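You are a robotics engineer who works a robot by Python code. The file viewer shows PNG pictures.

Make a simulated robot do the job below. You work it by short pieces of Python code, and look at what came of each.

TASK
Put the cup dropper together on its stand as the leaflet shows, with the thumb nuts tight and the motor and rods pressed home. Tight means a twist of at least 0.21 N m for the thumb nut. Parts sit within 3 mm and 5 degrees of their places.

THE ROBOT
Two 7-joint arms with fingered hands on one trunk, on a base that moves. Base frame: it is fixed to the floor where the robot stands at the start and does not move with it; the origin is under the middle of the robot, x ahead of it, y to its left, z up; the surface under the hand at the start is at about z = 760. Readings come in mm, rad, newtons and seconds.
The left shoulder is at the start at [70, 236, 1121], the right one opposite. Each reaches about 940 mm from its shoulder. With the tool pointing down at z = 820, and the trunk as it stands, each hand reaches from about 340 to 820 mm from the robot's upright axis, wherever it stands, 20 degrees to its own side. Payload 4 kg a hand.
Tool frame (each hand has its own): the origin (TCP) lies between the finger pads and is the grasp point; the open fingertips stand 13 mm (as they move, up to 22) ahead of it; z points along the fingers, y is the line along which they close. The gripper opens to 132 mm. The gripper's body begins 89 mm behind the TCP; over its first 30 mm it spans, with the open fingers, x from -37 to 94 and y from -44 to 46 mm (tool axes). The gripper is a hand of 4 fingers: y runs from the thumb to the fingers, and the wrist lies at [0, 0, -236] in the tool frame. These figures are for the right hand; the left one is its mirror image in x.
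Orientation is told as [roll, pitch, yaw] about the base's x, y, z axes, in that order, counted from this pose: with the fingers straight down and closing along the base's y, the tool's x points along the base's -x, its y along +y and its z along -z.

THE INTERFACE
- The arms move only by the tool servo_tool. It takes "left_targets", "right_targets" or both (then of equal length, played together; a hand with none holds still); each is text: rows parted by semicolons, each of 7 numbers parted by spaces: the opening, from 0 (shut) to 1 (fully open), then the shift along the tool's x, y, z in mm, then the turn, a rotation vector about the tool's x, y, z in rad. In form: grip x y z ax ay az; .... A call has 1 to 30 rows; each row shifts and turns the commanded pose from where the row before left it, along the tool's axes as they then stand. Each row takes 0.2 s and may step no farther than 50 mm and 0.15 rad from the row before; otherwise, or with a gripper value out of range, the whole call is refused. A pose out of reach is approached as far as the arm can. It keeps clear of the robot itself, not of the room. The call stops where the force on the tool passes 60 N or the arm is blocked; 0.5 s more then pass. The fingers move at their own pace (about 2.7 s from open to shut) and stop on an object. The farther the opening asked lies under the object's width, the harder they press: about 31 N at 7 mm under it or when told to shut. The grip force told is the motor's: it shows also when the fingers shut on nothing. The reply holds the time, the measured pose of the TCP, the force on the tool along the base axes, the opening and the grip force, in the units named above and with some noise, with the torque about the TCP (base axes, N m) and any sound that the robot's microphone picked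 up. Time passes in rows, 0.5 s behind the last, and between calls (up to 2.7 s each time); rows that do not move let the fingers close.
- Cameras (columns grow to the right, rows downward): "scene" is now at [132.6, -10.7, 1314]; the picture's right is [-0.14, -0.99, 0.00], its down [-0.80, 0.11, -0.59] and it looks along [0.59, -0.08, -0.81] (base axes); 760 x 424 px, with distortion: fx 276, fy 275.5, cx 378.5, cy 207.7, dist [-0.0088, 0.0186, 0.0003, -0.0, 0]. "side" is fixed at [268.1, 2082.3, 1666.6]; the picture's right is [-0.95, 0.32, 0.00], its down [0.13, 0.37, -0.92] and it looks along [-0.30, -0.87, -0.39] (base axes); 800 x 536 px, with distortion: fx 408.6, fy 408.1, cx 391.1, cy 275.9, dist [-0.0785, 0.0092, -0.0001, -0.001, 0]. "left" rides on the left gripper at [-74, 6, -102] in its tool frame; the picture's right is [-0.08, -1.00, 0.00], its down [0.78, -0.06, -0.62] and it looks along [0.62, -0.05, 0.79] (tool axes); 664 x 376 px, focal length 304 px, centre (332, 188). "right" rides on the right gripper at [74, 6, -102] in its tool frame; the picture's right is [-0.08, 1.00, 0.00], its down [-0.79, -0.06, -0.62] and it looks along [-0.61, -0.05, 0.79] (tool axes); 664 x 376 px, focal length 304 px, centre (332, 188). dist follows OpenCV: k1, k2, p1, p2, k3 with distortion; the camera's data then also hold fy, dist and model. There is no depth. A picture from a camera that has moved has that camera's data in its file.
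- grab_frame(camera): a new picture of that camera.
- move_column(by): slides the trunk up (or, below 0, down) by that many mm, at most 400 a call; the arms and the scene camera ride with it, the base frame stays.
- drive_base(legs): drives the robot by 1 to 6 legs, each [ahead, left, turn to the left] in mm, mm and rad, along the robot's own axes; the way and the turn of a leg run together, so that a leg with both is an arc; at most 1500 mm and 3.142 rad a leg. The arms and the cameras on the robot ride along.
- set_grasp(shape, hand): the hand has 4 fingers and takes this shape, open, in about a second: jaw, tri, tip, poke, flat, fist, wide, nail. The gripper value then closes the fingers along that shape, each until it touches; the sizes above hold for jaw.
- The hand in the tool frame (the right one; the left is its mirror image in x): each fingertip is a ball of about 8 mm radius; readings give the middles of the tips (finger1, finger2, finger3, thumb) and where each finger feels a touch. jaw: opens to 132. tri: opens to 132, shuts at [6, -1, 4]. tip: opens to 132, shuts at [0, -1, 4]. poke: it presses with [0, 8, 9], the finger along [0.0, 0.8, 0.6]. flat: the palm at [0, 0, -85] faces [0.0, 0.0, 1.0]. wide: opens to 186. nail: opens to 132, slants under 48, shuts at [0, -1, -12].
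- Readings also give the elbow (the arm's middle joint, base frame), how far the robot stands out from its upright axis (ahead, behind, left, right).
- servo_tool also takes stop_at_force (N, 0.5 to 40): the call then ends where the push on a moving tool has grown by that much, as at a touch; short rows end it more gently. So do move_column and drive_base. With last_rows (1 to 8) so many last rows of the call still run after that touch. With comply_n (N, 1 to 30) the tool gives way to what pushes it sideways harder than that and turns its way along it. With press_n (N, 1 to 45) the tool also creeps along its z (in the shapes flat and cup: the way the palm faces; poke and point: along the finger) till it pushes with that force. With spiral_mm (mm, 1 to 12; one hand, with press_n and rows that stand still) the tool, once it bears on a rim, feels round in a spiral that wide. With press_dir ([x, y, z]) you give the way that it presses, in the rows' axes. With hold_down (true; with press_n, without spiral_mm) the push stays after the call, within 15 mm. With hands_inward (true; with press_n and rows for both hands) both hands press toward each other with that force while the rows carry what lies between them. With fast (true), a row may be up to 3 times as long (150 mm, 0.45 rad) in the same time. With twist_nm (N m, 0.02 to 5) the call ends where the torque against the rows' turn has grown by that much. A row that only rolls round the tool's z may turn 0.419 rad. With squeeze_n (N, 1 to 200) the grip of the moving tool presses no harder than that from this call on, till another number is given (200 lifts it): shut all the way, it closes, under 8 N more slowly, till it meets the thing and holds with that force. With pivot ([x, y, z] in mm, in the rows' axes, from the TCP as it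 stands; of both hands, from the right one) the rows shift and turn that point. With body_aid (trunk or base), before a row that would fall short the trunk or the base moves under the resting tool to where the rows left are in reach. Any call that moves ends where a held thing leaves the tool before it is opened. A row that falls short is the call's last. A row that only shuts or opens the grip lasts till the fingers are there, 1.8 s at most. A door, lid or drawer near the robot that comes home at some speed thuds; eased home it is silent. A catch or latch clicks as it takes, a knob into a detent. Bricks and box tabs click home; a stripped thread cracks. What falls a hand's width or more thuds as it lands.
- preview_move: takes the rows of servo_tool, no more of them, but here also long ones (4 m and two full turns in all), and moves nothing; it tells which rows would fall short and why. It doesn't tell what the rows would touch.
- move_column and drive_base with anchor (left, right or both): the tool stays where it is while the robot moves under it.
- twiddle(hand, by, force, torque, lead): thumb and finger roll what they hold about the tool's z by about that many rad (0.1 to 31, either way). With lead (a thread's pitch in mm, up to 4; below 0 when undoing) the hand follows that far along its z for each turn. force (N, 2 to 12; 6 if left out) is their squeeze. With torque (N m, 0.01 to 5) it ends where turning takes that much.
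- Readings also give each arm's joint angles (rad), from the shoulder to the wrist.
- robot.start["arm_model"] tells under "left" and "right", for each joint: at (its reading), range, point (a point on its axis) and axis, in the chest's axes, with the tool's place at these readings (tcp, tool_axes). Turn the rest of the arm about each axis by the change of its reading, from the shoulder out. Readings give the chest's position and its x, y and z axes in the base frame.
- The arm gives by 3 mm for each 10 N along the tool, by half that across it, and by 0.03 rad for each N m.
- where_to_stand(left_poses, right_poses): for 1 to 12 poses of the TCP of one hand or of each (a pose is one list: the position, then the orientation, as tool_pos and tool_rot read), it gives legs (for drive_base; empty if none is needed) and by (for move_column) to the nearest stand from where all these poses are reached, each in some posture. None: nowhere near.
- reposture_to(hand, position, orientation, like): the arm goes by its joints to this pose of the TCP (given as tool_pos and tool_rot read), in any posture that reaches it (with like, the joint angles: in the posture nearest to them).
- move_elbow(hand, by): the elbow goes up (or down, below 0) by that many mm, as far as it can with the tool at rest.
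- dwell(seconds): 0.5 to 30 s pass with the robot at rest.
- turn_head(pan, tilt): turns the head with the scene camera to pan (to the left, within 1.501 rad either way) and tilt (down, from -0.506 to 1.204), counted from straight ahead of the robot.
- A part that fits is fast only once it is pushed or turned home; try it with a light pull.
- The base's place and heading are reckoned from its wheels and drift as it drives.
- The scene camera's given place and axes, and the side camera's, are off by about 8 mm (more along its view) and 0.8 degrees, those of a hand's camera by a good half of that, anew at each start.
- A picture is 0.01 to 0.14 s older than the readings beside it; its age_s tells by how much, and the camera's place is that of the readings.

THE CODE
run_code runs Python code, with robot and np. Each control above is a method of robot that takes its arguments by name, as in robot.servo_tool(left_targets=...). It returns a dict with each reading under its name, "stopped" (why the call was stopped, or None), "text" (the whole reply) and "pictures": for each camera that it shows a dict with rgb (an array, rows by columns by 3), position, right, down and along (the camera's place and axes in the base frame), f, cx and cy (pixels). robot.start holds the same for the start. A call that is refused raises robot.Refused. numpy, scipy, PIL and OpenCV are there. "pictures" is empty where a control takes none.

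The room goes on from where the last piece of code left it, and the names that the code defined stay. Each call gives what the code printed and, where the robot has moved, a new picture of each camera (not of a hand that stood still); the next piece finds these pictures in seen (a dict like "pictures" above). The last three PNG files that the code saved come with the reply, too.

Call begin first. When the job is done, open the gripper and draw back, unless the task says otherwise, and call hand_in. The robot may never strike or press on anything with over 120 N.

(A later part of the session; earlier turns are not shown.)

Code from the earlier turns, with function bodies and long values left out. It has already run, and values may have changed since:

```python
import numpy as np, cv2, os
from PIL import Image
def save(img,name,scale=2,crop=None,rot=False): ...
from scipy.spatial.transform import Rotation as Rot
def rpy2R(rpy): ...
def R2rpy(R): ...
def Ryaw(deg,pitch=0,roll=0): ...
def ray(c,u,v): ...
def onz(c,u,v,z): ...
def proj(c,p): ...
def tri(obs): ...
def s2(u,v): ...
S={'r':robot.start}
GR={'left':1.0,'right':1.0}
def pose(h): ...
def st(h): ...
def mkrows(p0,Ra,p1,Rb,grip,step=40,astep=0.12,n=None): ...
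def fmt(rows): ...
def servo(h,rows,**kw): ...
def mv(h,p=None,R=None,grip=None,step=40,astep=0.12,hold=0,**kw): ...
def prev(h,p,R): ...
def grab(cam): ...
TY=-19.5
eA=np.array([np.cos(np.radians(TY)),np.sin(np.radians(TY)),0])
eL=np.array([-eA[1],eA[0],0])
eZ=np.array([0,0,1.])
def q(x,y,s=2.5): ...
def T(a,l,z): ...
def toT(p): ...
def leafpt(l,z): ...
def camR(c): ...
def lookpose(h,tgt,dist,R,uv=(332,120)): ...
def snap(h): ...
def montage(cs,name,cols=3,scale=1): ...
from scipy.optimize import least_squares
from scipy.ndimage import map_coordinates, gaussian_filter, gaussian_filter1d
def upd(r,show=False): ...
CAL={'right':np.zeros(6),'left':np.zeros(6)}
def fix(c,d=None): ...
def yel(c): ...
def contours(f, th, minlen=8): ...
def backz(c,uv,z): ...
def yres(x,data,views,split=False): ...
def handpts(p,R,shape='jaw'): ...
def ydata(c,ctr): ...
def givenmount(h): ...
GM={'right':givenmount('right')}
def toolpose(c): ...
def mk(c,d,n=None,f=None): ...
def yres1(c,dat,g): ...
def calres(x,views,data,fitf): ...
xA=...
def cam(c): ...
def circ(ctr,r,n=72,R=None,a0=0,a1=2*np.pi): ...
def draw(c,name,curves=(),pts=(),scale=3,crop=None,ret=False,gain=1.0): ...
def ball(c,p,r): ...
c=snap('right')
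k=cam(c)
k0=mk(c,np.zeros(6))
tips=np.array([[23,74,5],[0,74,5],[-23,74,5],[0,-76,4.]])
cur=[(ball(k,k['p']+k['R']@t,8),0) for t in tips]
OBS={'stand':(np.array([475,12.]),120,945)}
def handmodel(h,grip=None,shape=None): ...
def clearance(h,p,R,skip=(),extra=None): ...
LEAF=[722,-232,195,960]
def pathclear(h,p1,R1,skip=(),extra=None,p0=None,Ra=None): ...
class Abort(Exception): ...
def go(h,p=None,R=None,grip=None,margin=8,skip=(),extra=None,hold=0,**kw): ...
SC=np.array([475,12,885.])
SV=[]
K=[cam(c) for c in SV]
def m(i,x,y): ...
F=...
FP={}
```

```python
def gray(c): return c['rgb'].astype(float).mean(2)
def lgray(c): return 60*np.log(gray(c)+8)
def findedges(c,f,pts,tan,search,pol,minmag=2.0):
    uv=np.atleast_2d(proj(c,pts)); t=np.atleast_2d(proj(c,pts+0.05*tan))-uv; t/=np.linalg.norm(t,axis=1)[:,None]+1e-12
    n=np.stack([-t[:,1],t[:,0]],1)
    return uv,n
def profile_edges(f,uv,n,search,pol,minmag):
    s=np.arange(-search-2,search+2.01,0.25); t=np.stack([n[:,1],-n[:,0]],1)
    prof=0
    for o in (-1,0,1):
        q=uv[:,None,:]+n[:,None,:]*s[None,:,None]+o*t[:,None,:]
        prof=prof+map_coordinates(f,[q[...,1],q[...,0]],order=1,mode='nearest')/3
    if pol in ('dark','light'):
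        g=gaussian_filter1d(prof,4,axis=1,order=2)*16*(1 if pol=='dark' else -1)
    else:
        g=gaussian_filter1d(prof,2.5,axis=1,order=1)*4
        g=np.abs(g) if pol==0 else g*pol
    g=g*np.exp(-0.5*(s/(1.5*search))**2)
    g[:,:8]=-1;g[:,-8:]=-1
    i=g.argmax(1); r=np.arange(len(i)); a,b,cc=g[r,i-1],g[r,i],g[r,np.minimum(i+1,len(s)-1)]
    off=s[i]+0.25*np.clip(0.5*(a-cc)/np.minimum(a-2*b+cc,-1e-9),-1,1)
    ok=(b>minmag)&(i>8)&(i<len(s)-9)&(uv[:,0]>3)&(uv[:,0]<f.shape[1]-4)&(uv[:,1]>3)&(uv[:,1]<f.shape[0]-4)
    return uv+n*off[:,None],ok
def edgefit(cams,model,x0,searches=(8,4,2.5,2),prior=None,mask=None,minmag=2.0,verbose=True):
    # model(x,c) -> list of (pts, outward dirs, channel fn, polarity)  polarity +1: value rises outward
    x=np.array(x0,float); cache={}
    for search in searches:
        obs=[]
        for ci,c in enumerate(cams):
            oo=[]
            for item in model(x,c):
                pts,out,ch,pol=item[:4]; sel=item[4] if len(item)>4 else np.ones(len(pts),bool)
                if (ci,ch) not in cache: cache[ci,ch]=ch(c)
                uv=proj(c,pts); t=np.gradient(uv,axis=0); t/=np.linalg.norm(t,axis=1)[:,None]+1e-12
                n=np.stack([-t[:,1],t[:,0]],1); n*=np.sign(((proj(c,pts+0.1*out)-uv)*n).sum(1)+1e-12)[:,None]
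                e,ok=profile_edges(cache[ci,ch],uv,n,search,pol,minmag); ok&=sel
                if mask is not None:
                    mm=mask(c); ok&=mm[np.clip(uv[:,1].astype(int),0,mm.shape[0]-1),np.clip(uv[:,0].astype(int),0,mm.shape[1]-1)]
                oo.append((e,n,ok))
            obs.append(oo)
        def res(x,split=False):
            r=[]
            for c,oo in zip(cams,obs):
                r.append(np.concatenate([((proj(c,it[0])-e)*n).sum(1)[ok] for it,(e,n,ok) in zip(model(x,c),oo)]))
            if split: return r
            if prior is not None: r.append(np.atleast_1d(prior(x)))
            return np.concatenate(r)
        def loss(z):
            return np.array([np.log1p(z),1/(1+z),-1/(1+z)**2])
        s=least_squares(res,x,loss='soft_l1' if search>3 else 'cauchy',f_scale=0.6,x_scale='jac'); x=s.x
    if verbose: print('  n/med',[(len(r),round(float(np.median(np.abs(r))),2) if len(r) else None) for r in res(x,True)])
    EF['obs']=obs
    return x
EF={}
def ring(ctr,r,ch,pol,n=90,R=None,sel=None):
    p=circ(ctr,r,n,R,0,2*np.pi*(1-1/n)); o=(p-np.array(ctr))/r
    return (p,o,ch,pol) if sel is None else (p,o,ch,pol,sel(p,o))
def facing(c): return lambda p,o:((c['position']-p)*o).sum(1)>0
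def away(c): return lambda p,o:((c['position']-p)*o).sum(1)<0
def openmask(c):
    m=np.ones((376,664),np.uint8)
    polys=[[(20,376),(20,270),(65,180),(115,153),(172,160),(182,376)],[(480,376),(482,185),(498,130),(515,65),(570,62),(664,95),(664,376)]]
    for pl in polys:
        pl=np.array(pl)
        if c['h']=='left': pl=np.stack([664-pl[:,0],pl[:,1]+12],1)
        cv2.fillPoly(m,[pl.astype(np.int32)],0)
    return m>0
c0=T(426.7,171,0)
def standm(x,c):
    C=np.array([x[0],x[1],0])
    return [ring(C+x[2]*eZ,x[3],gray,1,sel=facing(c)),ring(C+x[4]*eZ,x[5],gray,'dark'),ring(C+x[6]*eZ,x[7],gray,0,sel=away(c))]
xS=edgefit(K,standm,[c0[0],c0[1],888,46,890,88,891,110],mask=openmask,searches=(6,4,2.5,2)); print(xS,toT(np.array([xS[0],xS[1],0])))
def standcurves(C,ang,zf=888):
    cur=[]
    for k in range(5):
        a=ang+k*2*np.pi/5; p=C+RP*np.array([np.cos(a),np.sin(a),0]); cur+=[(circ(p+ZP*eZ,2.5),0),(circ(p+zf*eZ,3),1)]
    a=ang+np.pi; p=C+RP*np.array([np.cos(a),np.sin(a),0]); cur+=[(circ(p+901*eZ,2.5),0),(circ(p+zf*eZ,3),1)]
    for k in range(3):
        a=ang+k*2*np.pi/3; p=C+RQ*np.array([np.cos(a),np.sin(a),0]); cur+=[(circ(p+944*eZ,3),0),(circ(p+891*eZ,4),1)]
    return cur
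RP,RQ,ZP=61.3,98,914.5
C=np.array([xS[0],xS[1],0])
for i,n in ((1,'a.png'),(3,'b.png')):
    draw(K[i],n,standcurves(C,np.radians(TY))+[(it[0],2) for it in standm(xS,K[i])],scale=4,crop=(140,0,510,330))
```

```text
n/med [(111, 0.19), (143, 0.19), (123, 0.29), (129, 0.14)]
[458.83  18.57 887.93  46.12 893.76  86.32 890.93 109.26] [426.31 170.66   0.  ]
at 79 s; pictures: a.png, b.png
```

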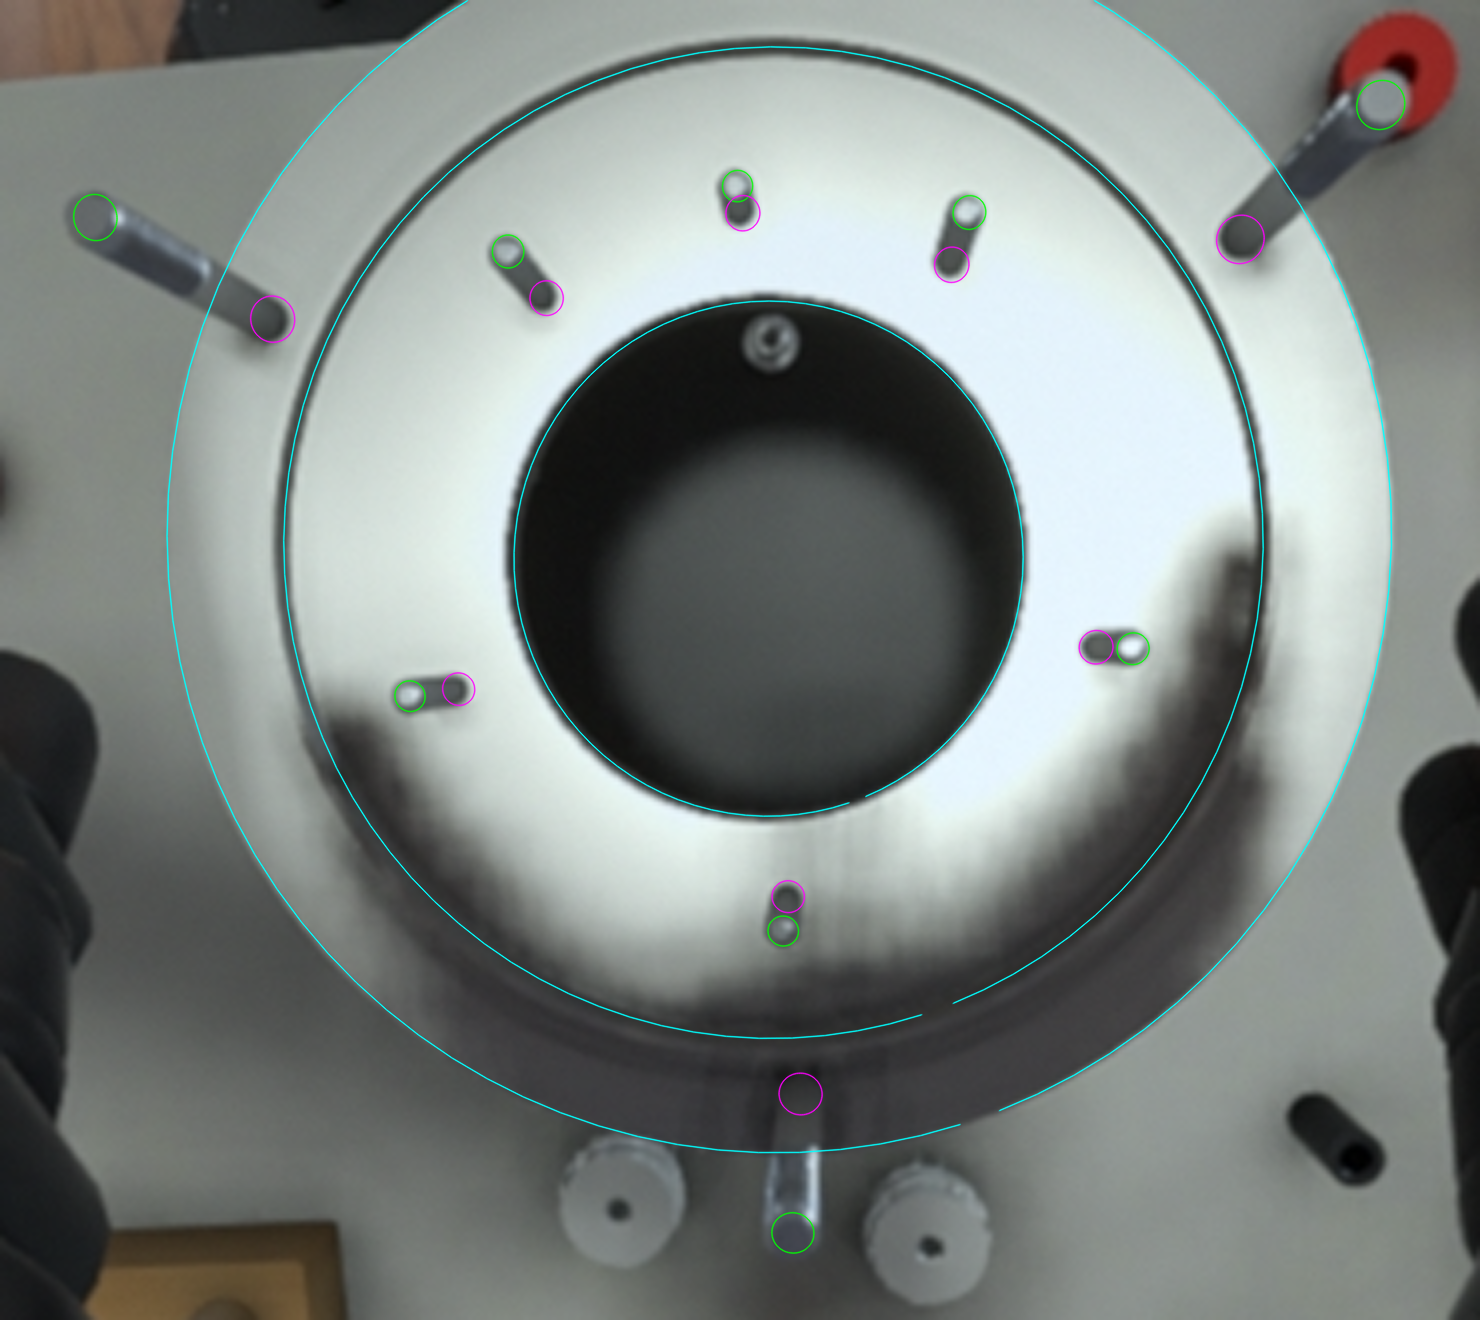

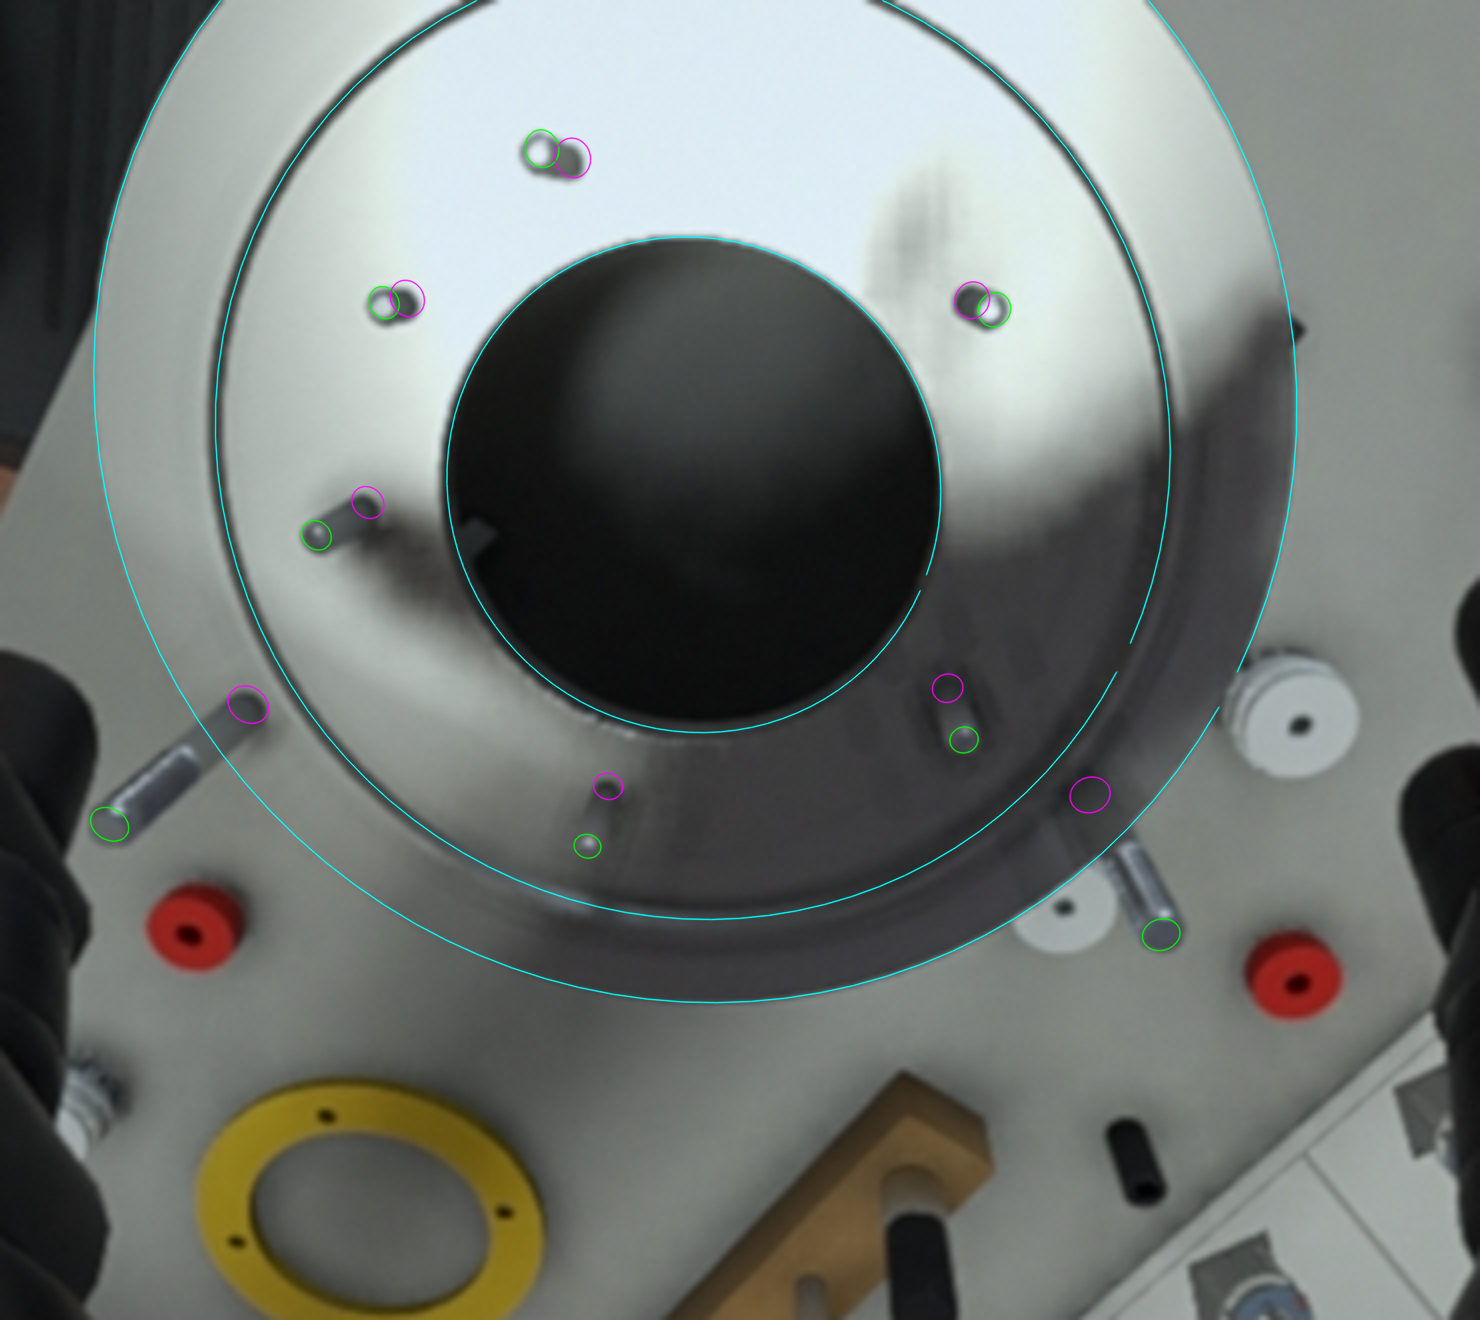

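```python
OBS['stand']=(np.array([458.8,18.6]),112,946)
SC=np.array([458.8,18.6,890.])
go('right',T(470,50,1040),Ryaw(TY)); go('right',T(480,-180,1040),Ryaw(TY))
LV=[]
for y,p_,ro,d,uv in [(0,-15,0,280,(332,150)),(-30,-30,0,250,(332,180)),(-60,-15,0,250,(332,150)),(-90,-10,0,270,(332,150)),(-120,-15,0,250,(332,150)),(-150,-20,0,260,(332,160)),(-90,-30,0,240,(332,170)),(-20,-10,0,320,(332,120)),(30,-15,0,250,(332,150)),(60,-20,0,260,(332,160))]:
    R=Ryaw(y,p_,ro); p=lookpose('left',SC,d,R,uv)
    try:
        r=go('left',p,R,hold=2); LV.append(snap('left')); print(y,[l for l in r['text'].split('\n') if 'allow' in l])
    except Abort as e: print(y,p_,e)
montage(LV,'a.png',3,1)
```

```text
0 -15 left hand would fall short: row 3, 4, 5, 6, 7 (row 3: joint 2, 5 at its end (1 is at the shoulder); short by 10.0 mm and 0.0 rad; another posture of the arm reaches the last pose; with body_aid the robot looks for a place from which the rows are in reach)
-30 -30 left hand would fall short: row 6, 7 (row 6: joint 2 at its end (1 is at the shoulder); short by 8.0 mm and 0.017 rad; another posture of the arm reaches the last pose; with body_aid the robot looks for a place from which the rows are in reach)
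-60 -15 left hand would fall short: row 7, 8, 9, 10 (row 7: joint 2, 5 at its end (1 is at the shoulder); short by 25.0 mm and 0.105 rad; another posture of the arm reaches the last pose; with body_aid the robot looks for a place from which the rows are in reach)
-90 -10 left hand would fall short: row 7, 8, 9, 10, 11, 12, 13, 14 (row 7: joint 2, 5 at its end (1 is at the shoulder); short by 11.0 mm and 0.052 rad; another posture of the arm reaches the last pose; with body_aid the robot looks for a place from which the rows are in reach)
-120 -15 left hand would fall short: row 12, 13, 14, 15, 16, 17, 18 (row 12: joint 2, 7 at its end (1 is at the shoulder); short by 6.0 mm and 0.052 rad; another posture of the arm reaches the last pose; with body_aid the robot looks for a place from which the rows are in reach)
-150 -20 left hand would fall short: row 12, 13, 14, 15, 16, 17, 18, 19, 20, 21, 22 (row 12: joint 2, 7 at its end (1 is at the shoulder); short by 9.0 mm and 0.087 rad; another posture of the arm reaches the last pose; with body_aid the robot looks for a place from which the rows are in reach)
-90 ["left joints allow a turn about the tool's z of: [0.0, -6.109]"]
-20 -10 left hand would fall short: row 5, 6, 7, 8, 9, 10, 11 (row 5: joint 2 at its end (1 is at the shoulder); short by 7.0 mm and 0.122 rad; another posture of the arm reaches the last pose; with body_aid the robot looks for a place from which the rows are in reach)
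30 -15 left hand would fall short: row 9, 10, 11, 12, 13, 14, 15, 16, 17, 18 (row 9: joint 2 at its end (1 is at the shoulder); short by 1.0 mm and 0.105 rad; another posture of the arm reaches the last pose; with body_aid the robot looks for a place from which the rows are in reach)
60 -20 left hand would fall short: row 9, 10, 11, 12, 13, 14, 15, 16, 17, 18, 19, 20, 21, 22 (row 9: joint 2 at its end (1 is at the shoulder); short by 1.0 mm and 0.07 rad; another posture of the arm reaches the last pose; with body_aid the robot looks for a place from which the rows are in reach)
at 88 s; pictures: scene, right, left, side, a.png
```

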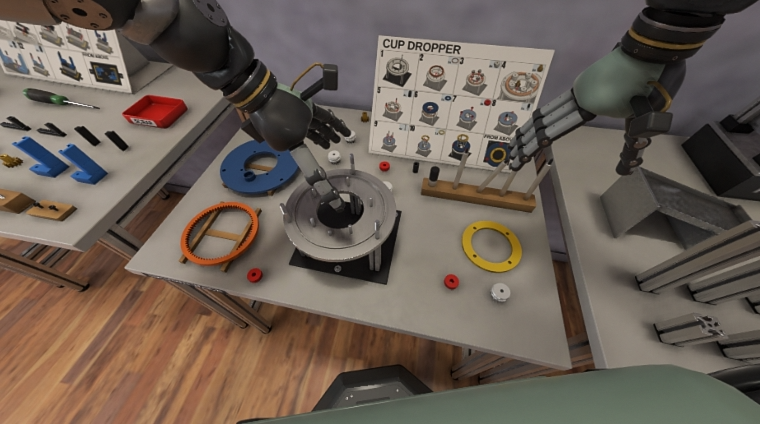

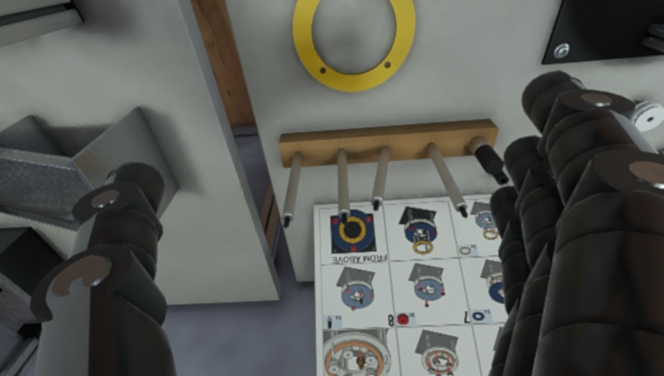

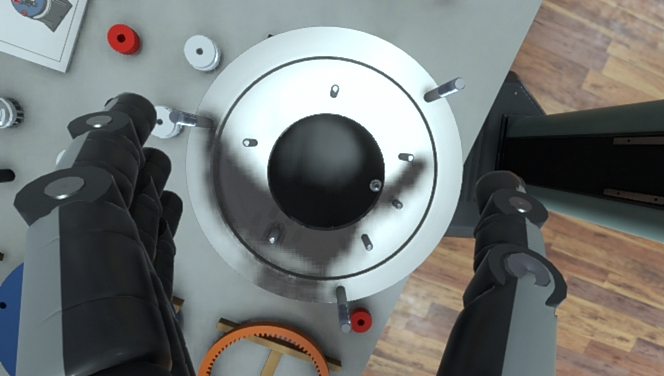

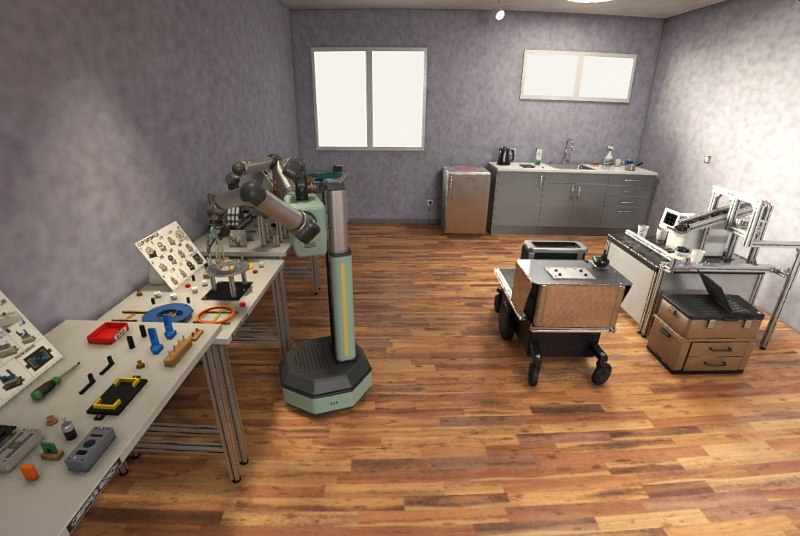

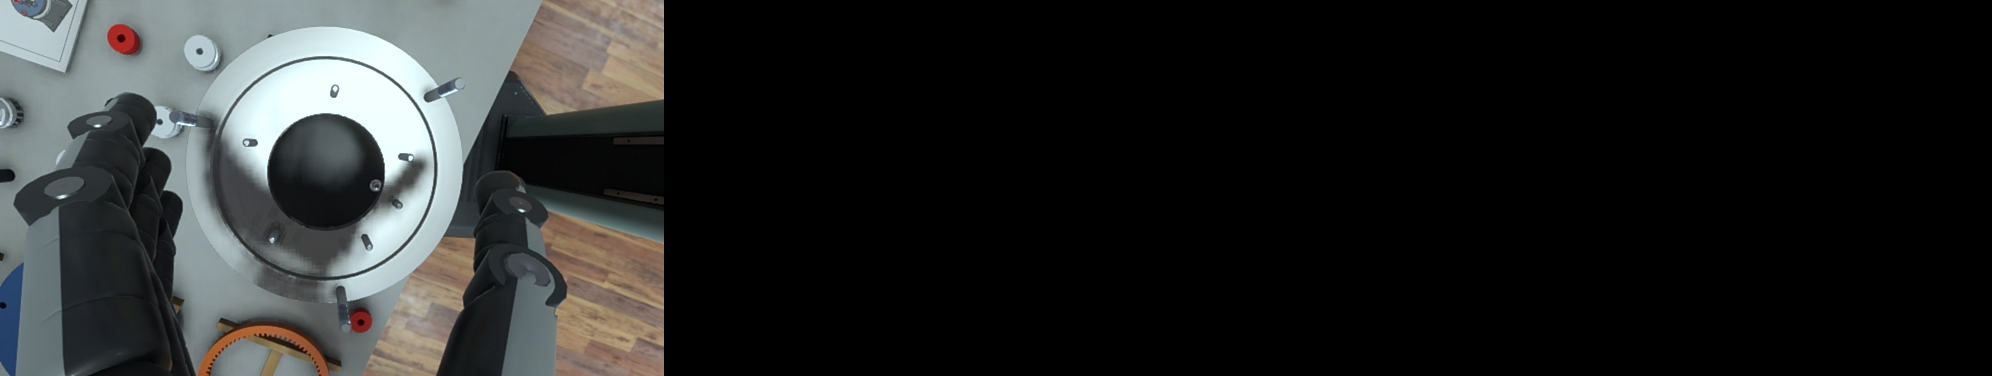

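```python
AM=robot.start['arm_model']
def fk(h,q,allp=False):
    m=AM[h]; R=np.eye(3); t=np.zeros(3); pts=[];axs=[]
    for i in range(7):
        a=np.array(m['axis'][i]);a=a/np.linalg.norm(a); p=np.array(m['point'][i]); pts.append(R@p+t); axs.append(R@a)
        Ri=Rot.from_rotvec(a*(q[i]-m['at'][i])).as_matrix(); t=t+R@(p-Ri@p); R=R@Ri
    P_=R@np.array(m['tcp'])+t; Rt=R@np.array(m['tool_axes']).T
    return (P_,Rt,np.array(pts),np.array(axs)) if allp else (P_,Rt)
def chest():
    r=S['r']; return np.array(r['chest position']),np.array(r['chest axes']).T
def ik(h,p,R,q0,ch=None,it=60):
    cp,cR=chest() if ch is None else ch; p=cR.T@(p-cp); R=cR.T@R
    lo,hi=np.array(AM[h]['range']).T; q=np.clip(np.array(q0,float),lo,hi); mid=(lo+hi)/2; half=(hi-lo)/2
    for i in range(it):
        P_,Rt,pts,axs=fk(h,q,True); e=np.concatenate([(p-P_)/300,Rot.from_matrix(R@Rt.T).as_rotvec()])
        J=np.vstack([np.cross(axs,P_-pts).T/300,axs.T]); Ji=J.T@np.linalg.inv(J@J.T+1e-4*np.eye(6))
        u=(q-mid)/half; g=-u**7/half*(0.3 if i<it-8 else 0)
        dq=Ji@e+(np.eye(7)-Ji@J)@g; dq*=min(1,0.4/np.abs(dq).max()); q=np.clip(q+dq,lo,hi)
    return q,np.linalg.norm(e),np.minimum(q-lo,hi-q)
for h in ('left','right'):
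    cp,cR=chest(); q=S['r'][h+'_joint angles']; print(q,cp+cR@fk(h,q)[0],S['r'][h+'_tool_pos'])
for dz in (0,120,240):
    ch=(chest()[0]+[0,0,dz],chest()[1])
    for h,q0 in (('right',[2.4,0.5,-2.0,1.7,-1.2,0.8,1.2]),('left',[2.4,0.5,2.0,1.7,1.2,0.8,-1.2]),('left',[2.4,0.5,2.0,1.7,-1.2,-0.8,1.2])):
        for n,p in (('stand',np.array([459,19,930.])),('orange',np.array([510,300,790.])),('blue',np.array([680,230,790.]))):
            if h=='right' and n!='stand': continue
            q,e,mg=ik(h,p,Ryaw(0),q0,ch); print(dz,h,n,q,round(e,3),mg[:6].min().round(2))
```

```text
[-0.723, 2.546, 0.97, 2.066, -0.557, 0.576, -3.0] [ 458.01   13.2  1007.13] [461.2, 12.4, 1004.8]
[2.89, 0.911, -2.443, 2.157, -1.47, 0.717, 1.281] [ 389.95 -329.76 1042.37] [394.4, -329.5, 1041.0]
0 right stand [ 2.24  0.1  -2.    1.8  -1.07  0.57  1.7 ] 0.0 0.4
0 left stand [ 2.75 -0.4   2.57  2.12  1.03  0.45 -0.8 ] 0.912 0.0
0 left orange [ 2.16 -0.35  2.52  1.89  0.74  0.32 -1.41] 0.0 0.05
0 left blue [ 1.79 -0.29  2.27  0.96  1.15  0.53 -0.71] 0.0 0.11
0 left stand [ 2.97 -0.4   2.57  2.43  0.6   0.34  3.  ] 1.873 0.0
0 left orange [ 2.97  1.37  2.57  2.31 -1.18  0.66  3.  ] 1.886 0.0
0 left blue [ 1.29 -0.04  2.57  0.03 -1.47  2.01  3.  ] 0.596 0.0
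120 right stand [ 1.95  0.08 -2.03  1.78 -1.08  0.29  1.68] 0.0 0.39
120 left stand [ 2.49 -0.4   2.57  2.2   0.81  0.17 -0.84] 1.102 0.0
120 left orange [ 1.83 -0.35  2.48  1.73  0.73  0.13 -1.32] 0.0 0.06
120 left blue [ 1.48 -0.23  2.1   0.67  1.14  0.37 -0.54] 0.0 0.18
120 left stand [ 2.97  2.57  2.34  2.51 -1.47 -0.61  3.  ] 2.014 0.0
120 left orange [ 2.97  1.92  2.57  2.17 -1.47  0.1   3.  ] 1.872 0.0
120 left blue [ 1.36  0.08  2.57  0.03 -0.34  1.84  3.  ] 1.709 0.0
240 right stand [ 1.63  0.06 -2.04  1.63 -1.1   0.03  1.56] 0.0 0.36
240 left stand [ 2.18 -0.4   2.57  2.17  0.59 -0.04 -0.79] 1.299 0.0
240 left orange [ 1.48 -0.34  2.36  1.44  0.75  0.01 -1.14] 0.0 0.07
240 left blue [ 1.21  0.    2.57  0.25  0.58  0.85 -0.97] 0.266 0.0
240 left stand [ 2.97  2.57  2.32  2.51 -1.47 -0.73  3.  ] 1.926 0.0
240 left orange [ 2.97  2.36  2.57  1.78 -1.47 -0.56  3.  ] 1.552 0.0
240 left blue [ 1.27  0.12  2.57  0.05 -0.2   1.74  3.  ] 1.941 0.0
at 88 s; pictures: none, as the robot has not moved
```

```python
for dz in (0,120):
    ch=(chest()[0]+[0,0,dz],chest()[1])
    for n,p in (('stand',np.array([459,19,930.])),('standhigh',np.array([459,19,1030.])),('orange',np.array([510,300,790.])),('blue',np.array([680,230,790.])),('park',np.array([480,250,1030.]))):
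        q,e,mg=ik('left',p,Ryaw(180),[2.4,0.5,-2.0,1.7,-1.2,0.8,1.2],ch); print(dz,n,q,round(e,3),mg[:6].min().round(2), ch[0]+fk('left',q,True)[2][3])
go('left',[470,150,1080],Ryaw(-80,-20)); st('left')
```

```text
0 stand [ 2.25  0.21 -2.02  1.88 -1.08  0.54  1.66] 0.0 0.39 [ 345.79  277.62 1331.1 ]
0 standhigh [ 2.47  0.19 -2.03  1.8  -1.11  0.8   1.59] 0.0 0.35 [ 295.24  272.99 1385.99]
0 orange [ 1.93  0.85 -2.16  1.83 -1.21  0.15  0.94] 0.0 0.25 [ 307.94  477.58 1196.72]
0 blue [ 1.76  0.29 -2.2   0.93 -1.2   0.49  0.68] 0.0 0.27 [ 406.52  307.7  1171.74]
0 park [ 2.6   0.64 -2.32  1.91 -1.29  0.72  1.06] 0.0 0.17 [ 237.35  423.05 1363.57]
120 stand [ 1.96  0.19 -2.05  1.87 -1.08  0.26  1.65] 0.0 0.39 [ 394.45  271.97 1362.99]
120 standhigh [ 2.21  0.2  -2.03  1.89 -1.08  0.49  1.67] 0.0 0.39 [ 355.09  277.09 1438.21]
120 orange [ 1.55  0.83 -2.    1.67 -1.13 -0.06  0.83] 0.0 0.33 [ 323.05  472.66 1225.91]
120 blue [ 1.48  0.21 -2.08  0.66 -1.15  0.35  0.55] 0.0 0.31 [ 411.53  281.02 1197.05]
120 park [ 2.3   0.75 -2.23  2.01 -1.24  0.41  1.15] 0.0 0.23 [ 283.58  452.82 1410.29]
left t 89.1 pos [468.2, 148.6, 1079.5] rot [ -0.2 -20.6 -79.6] F [0.3, 0.8, -0.2] M [0.0, 0.02, 0.0] w 131.9 gf 0.1
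at 89 s; pictures: scene, left, side
```

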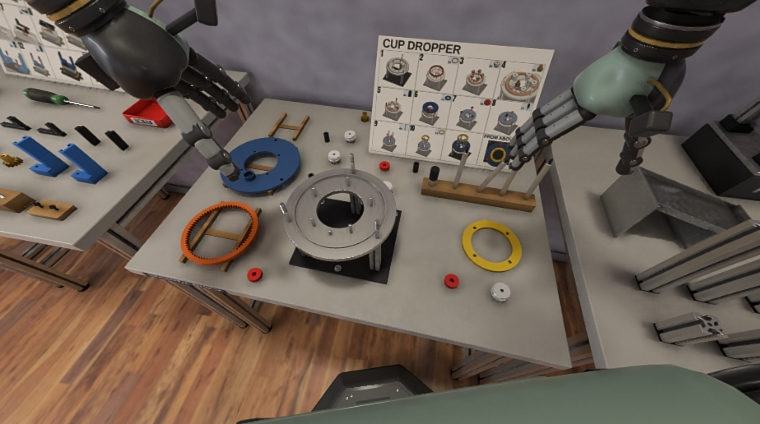

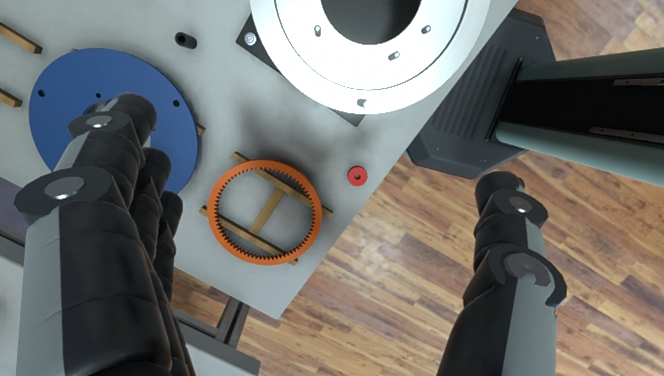

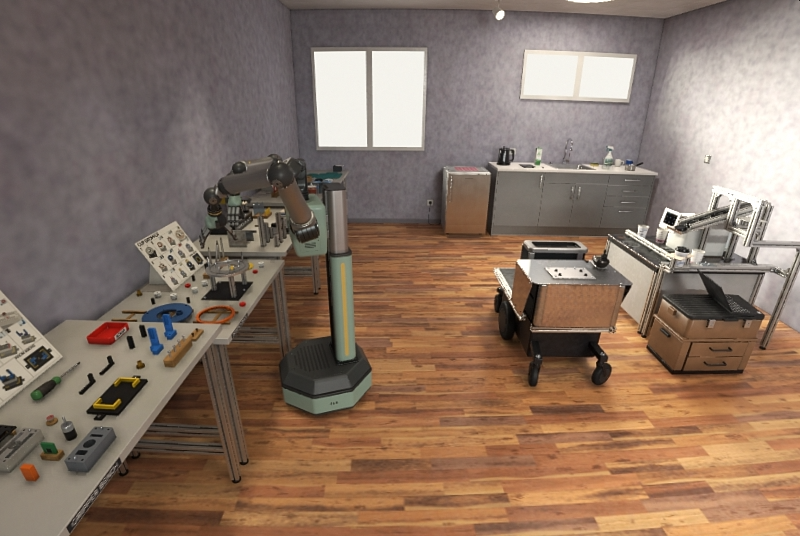

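```python
upd(robot.move_column(by=120)); st('left')
try:
    r=upd(robot.reposture_to(hand='left',position=[480,300,1180],orientation=[0,0,3.14],like=[2.6,0.7,-2.3,1.95,-1.29,0.7,1.06]))
except robot.Refused as e: print('refused',e)
st('left'); print(S['r']['left_joint angles'],S['r']['robot x, y, heading'],S['r']['chest position'])
```

```text
left t 91.1 pos [468.7, 148.4, 1198.0] rot [ -0.3 -20.5 -79.7] F [0.1, -0.1, 0.0] M [0.01, 0.02, 0.02] w 131.9 gf 0.0
left t 98.6 pos [479.3, 300.2, 1179.9] rot [  -0.1   -0.1 -180. ] F [-0.1, 0.9, 0.5] M [0.02, 0.03, 0.01] w 131.9 gf 0.1
[2.724, 0.66, -2.449, 1.845, -1.356, 0.785, 0.874] [-5.6, 0.3, 0.001] [3.2, -0.6, 1241.1]
at 99 s; pictures: scene, right, left, side
```

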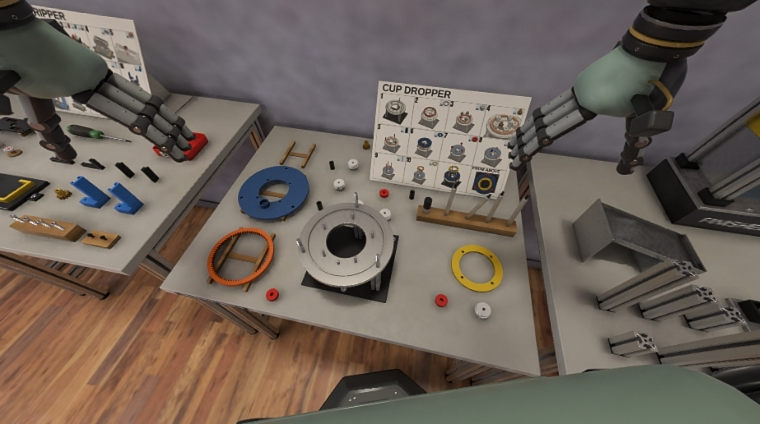

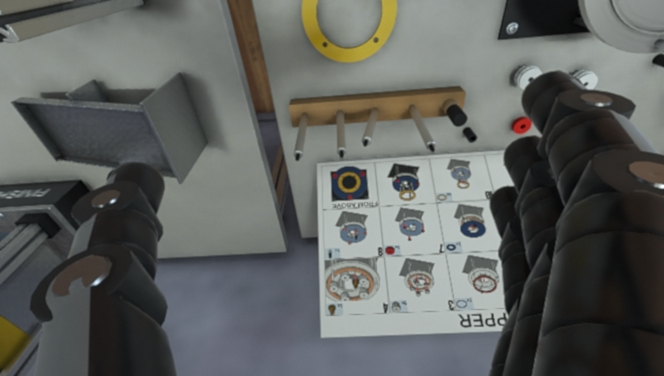

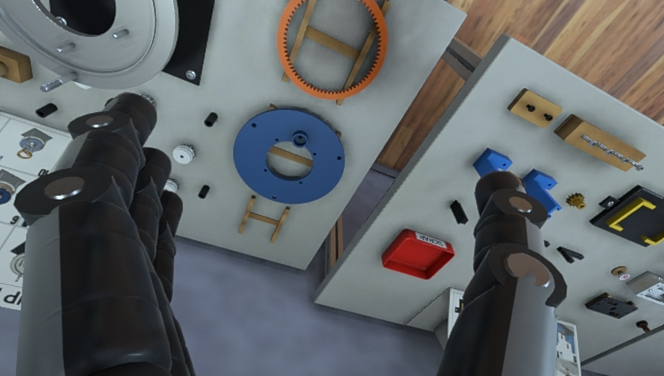

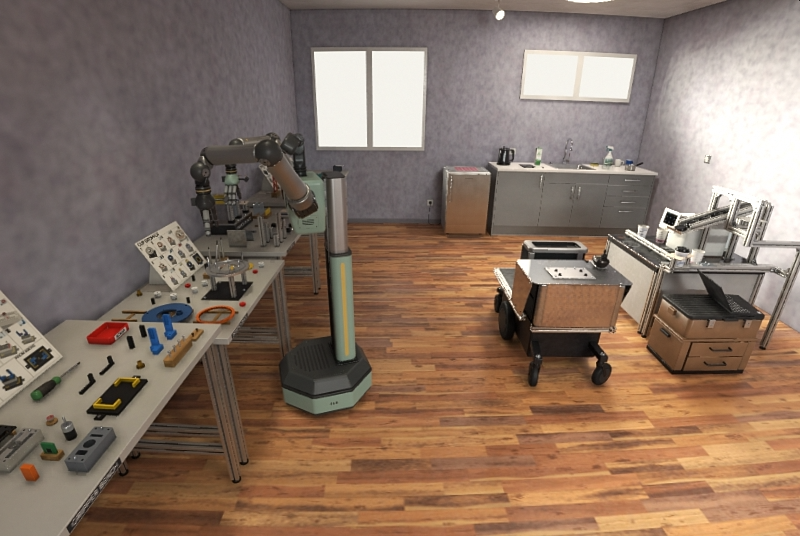

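```python
LV=[LV[0]]; LO=[]; LB=[]
OBS['blue']=(np.array([725,232.]),115,805); OBS['orange']=(np.array([515,300.]),100,795)
def visit(h,tgt,views,out,margin=15):
    for y,p_,ro,d,uv in views:
        R=Ryaw(y,p_,ro); p=lookpose(h,tgt,d,R,uv)
        try:
            go(h,p,R,hold=2,margin=margin); out.append(snap(h))
        except Abort as e: print(y,p_,str(e)[:140])
visit('left',SC,[(180,-15,0,290,(332,150)),(215,-25,0,250,(332,170)),(160,-30,0,240,(332,180)),(120,-10,0,260,(332,160)),(80,-15,0,250,(332,150)),(40,-20,0,270,(332,150)),(90,-30,0,330,(332,110))],LV)
go('left',[500,250,1030],Ryaw(100))
visit('left',np.array([515,300,785.]),[(90,-20,0,260,(332,150)),(130,-5,0,250,(332,160)),(170,-30,0,240,(332,170)),(210,-15,0,280,(332,140))],LO)
go('left',[560,280,960],Ryaw(180))
visit('left',np.array([725,232,790.]),[(160,-5,0,300,(332,170)),(200,0,0,300,(332,170)),(120,-10,0,280,(332,160)),(160,10,0,330,(332,170))],LB)
montage(LV+LO+LB,'a.png',4,0.75); print(len(LV),len(LO),len(LB))
```

```text
90 -30 left hand would fall short: row 6, 7, 8 (row 6: the arm would meet the robot's body; short by 5.0 mm and 0.052 rad; no clear posture reaches
  > left hand out of reach, approached as far as the arm can: row 12 (row 12: joint 3 at its end (1 is at the shoulder); short by 3.0 mm and 0.035 rad)
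7 4 4
at 138 s; pictures: scene, left, side, a.png
```

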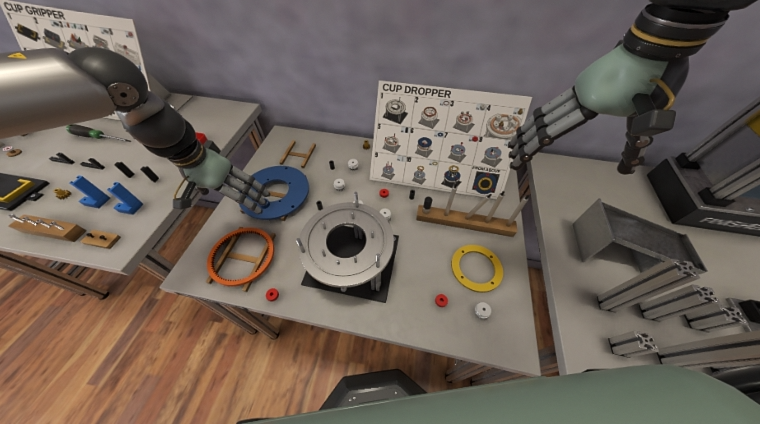

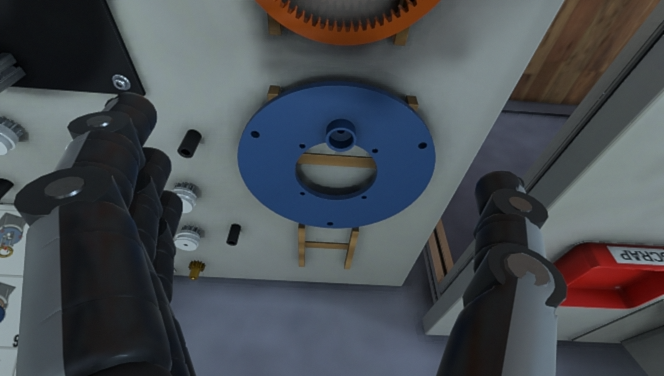

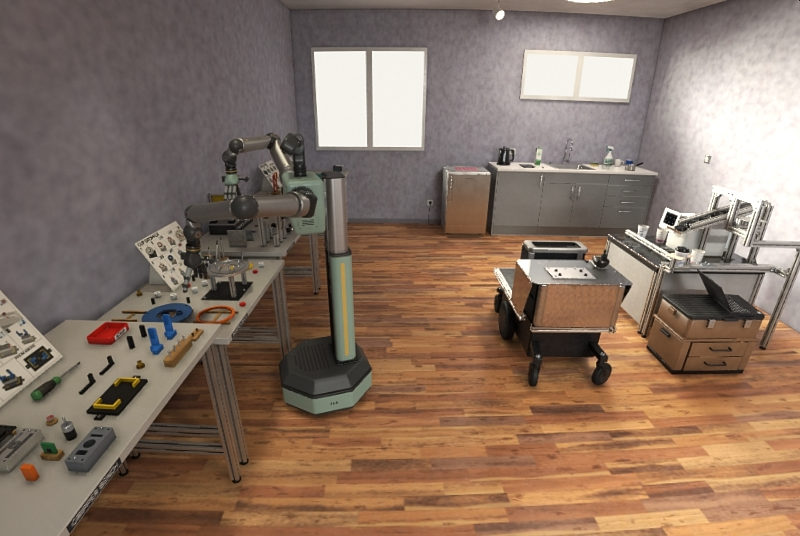

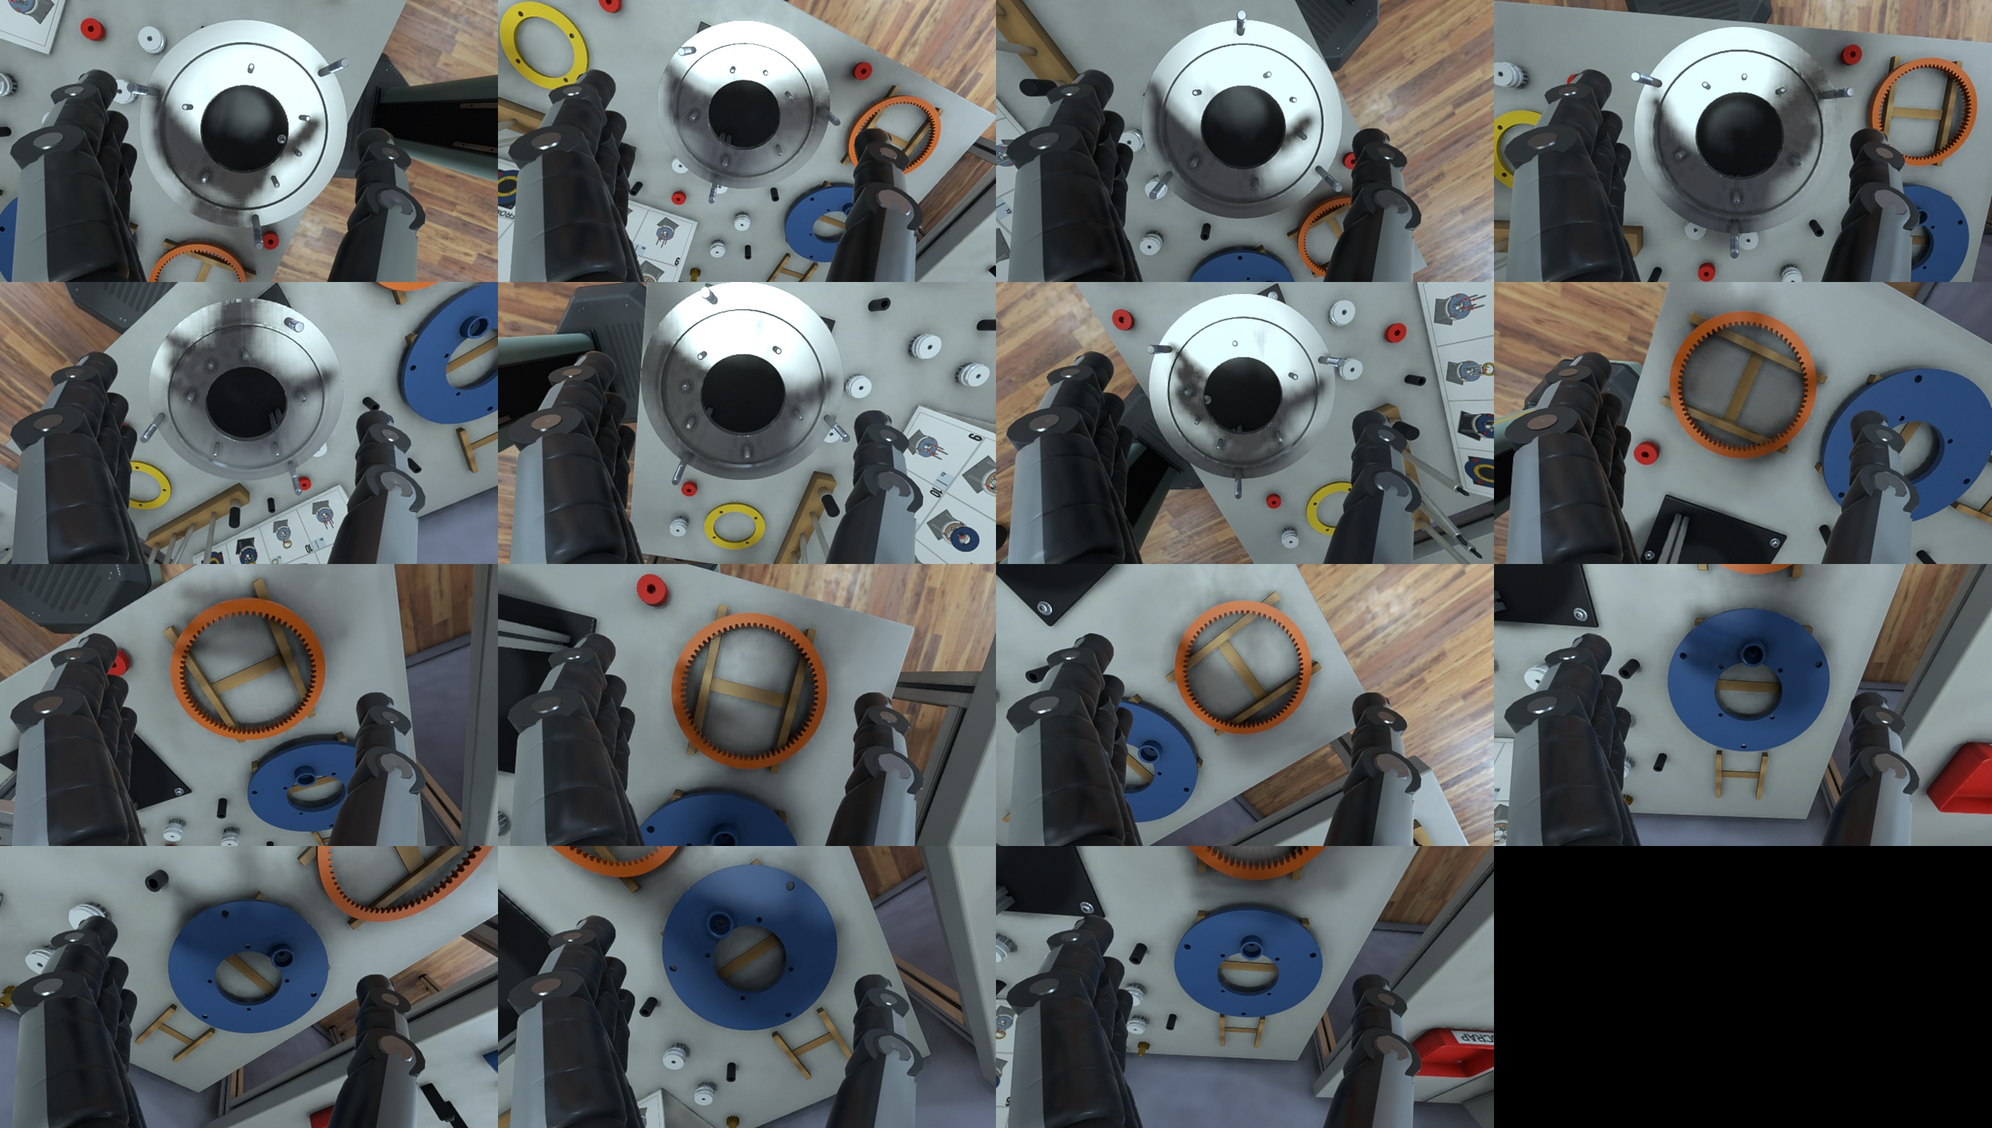

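```python
GM['left']=givenmount('left')
def openmask(c):
    m=np.ones((376,664),np.uint8)
    if c['h']=='right': polys=[[(20,376),(20,270),(65,180),(115,153),(172,160),(182,376)],[(480,376),(482,185),(498,130),(515,65),(570,62),(664,95),(664,376)]]
    else: polys=[[(0,376),(5,185),(60,112),(115,85),(162,92),(178,150),(192,200),(205,376)],[(425,376),(465,260),(468,170),(520,162),(556,200),(576,290),(570,376)]]
    for pl in polys: cv2.fillPoly(m,[np.array(pl,np.int32)],0)
    return m>0
def orng(c):
    a=c['rgb'].astype(float); return 100*(a[...,0]-a[...,1])/(a.mean(2)+10)
def blu(c):
    a=c['rgb'].astype(float); return 100*(a[...,2]-a[...,0])/(a.mean(2)+10)
def pick(i,x,y,L): return (cam(L),(x-498*(i%4)+.5)/.75-.5,(y-282*(i//4)+.5)/.75-.5)
print('orange',tri([pick(7,1744,385,LO[0]),pick(8,248,670,LO[1]),pick(9,749,691,LO[2]),pick(10,1243,667,LO[3])]))
print('blue holes',tri([pick(11,1683,656,LB[0]),pick(12,225,914,LB[1]),pick(13,672,968,LB[2]),pick(14,1187,947,LB[3])]),tri([pick(11,1814,662,LB[0]),pick(12,313,994,LB[1]),pick(13,790,885,LB[2]),pick(14,1313,955,LB[3])]),tri([pick(11,1743,746,LB[0]),pick(12,208,1009,LB[1]),pick(13,790,1010,LB[2]),pick(14,1243,1014,LB[3])]))
# lock edges on the stand, one view at a time
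def lock(c,model,x0,searches=(12,6,3,2)):
    k=cam(c); x=edgefit([k],model,x0,searches,mask=openmask,verbose=False)
    return x,[e[ok] for e,n,ok in EF['obs'][0]]
def standT(x,c):
    y=xS.copy(); y[0]+=x[0];y[1]+=x[1]; y[[2,4,6]]+=x[2]; return standm(y,c)
LVd=[]
for c in LV:
    x,d=lock(c,standT,[0,0,0]); LVd.append(d); print(x,[len(k) for k in d])
```

```text
left 15 [ -72.88    6.07 -100.99] [1.1  1.42 0.77] [1.22 1.49 1.08]
orange (array([518.37, 302.67, 752.73]), [2.2775518265546095, 0.9852813555380302, 1.8172297756652032, 1.3227396401756017])
blue holes (array([659.44, 174.82, 789.83]), [0.6551018927462944, 1.6269836072799344, 1.4577870997218878, 0.9384334513567258]) (array([715.04, 328.71, 786.96]), [4.0012259075027785, 2.227467685427649, 1.2167090106193381, 2.8994487398409707]) (array([820.28, 205.03, 784.3 ]), [3.892773800627773, 7.665753266287819, 3.9830504491616963, 4.792552892060141])
[ 3.14  2.51 -1.85] [0, 89, 83]
[ 5.51 -2.33 -1.3 ] [29, 83, 88]
[ 5.05 -0.46 -1.72] [0, 81, 87]
[ 3.52 -5.24 -1.68] [0, 68, 75]
[-0.16 -6.56 -0.92] [32, 81, 87]
[-2.85 -5.21 -1.55] [25, 73, 83]
[-4.5  -1.72 -1.84] [17, 78, 87]
at 138 s; pictures: none, as the robot has not moved
```

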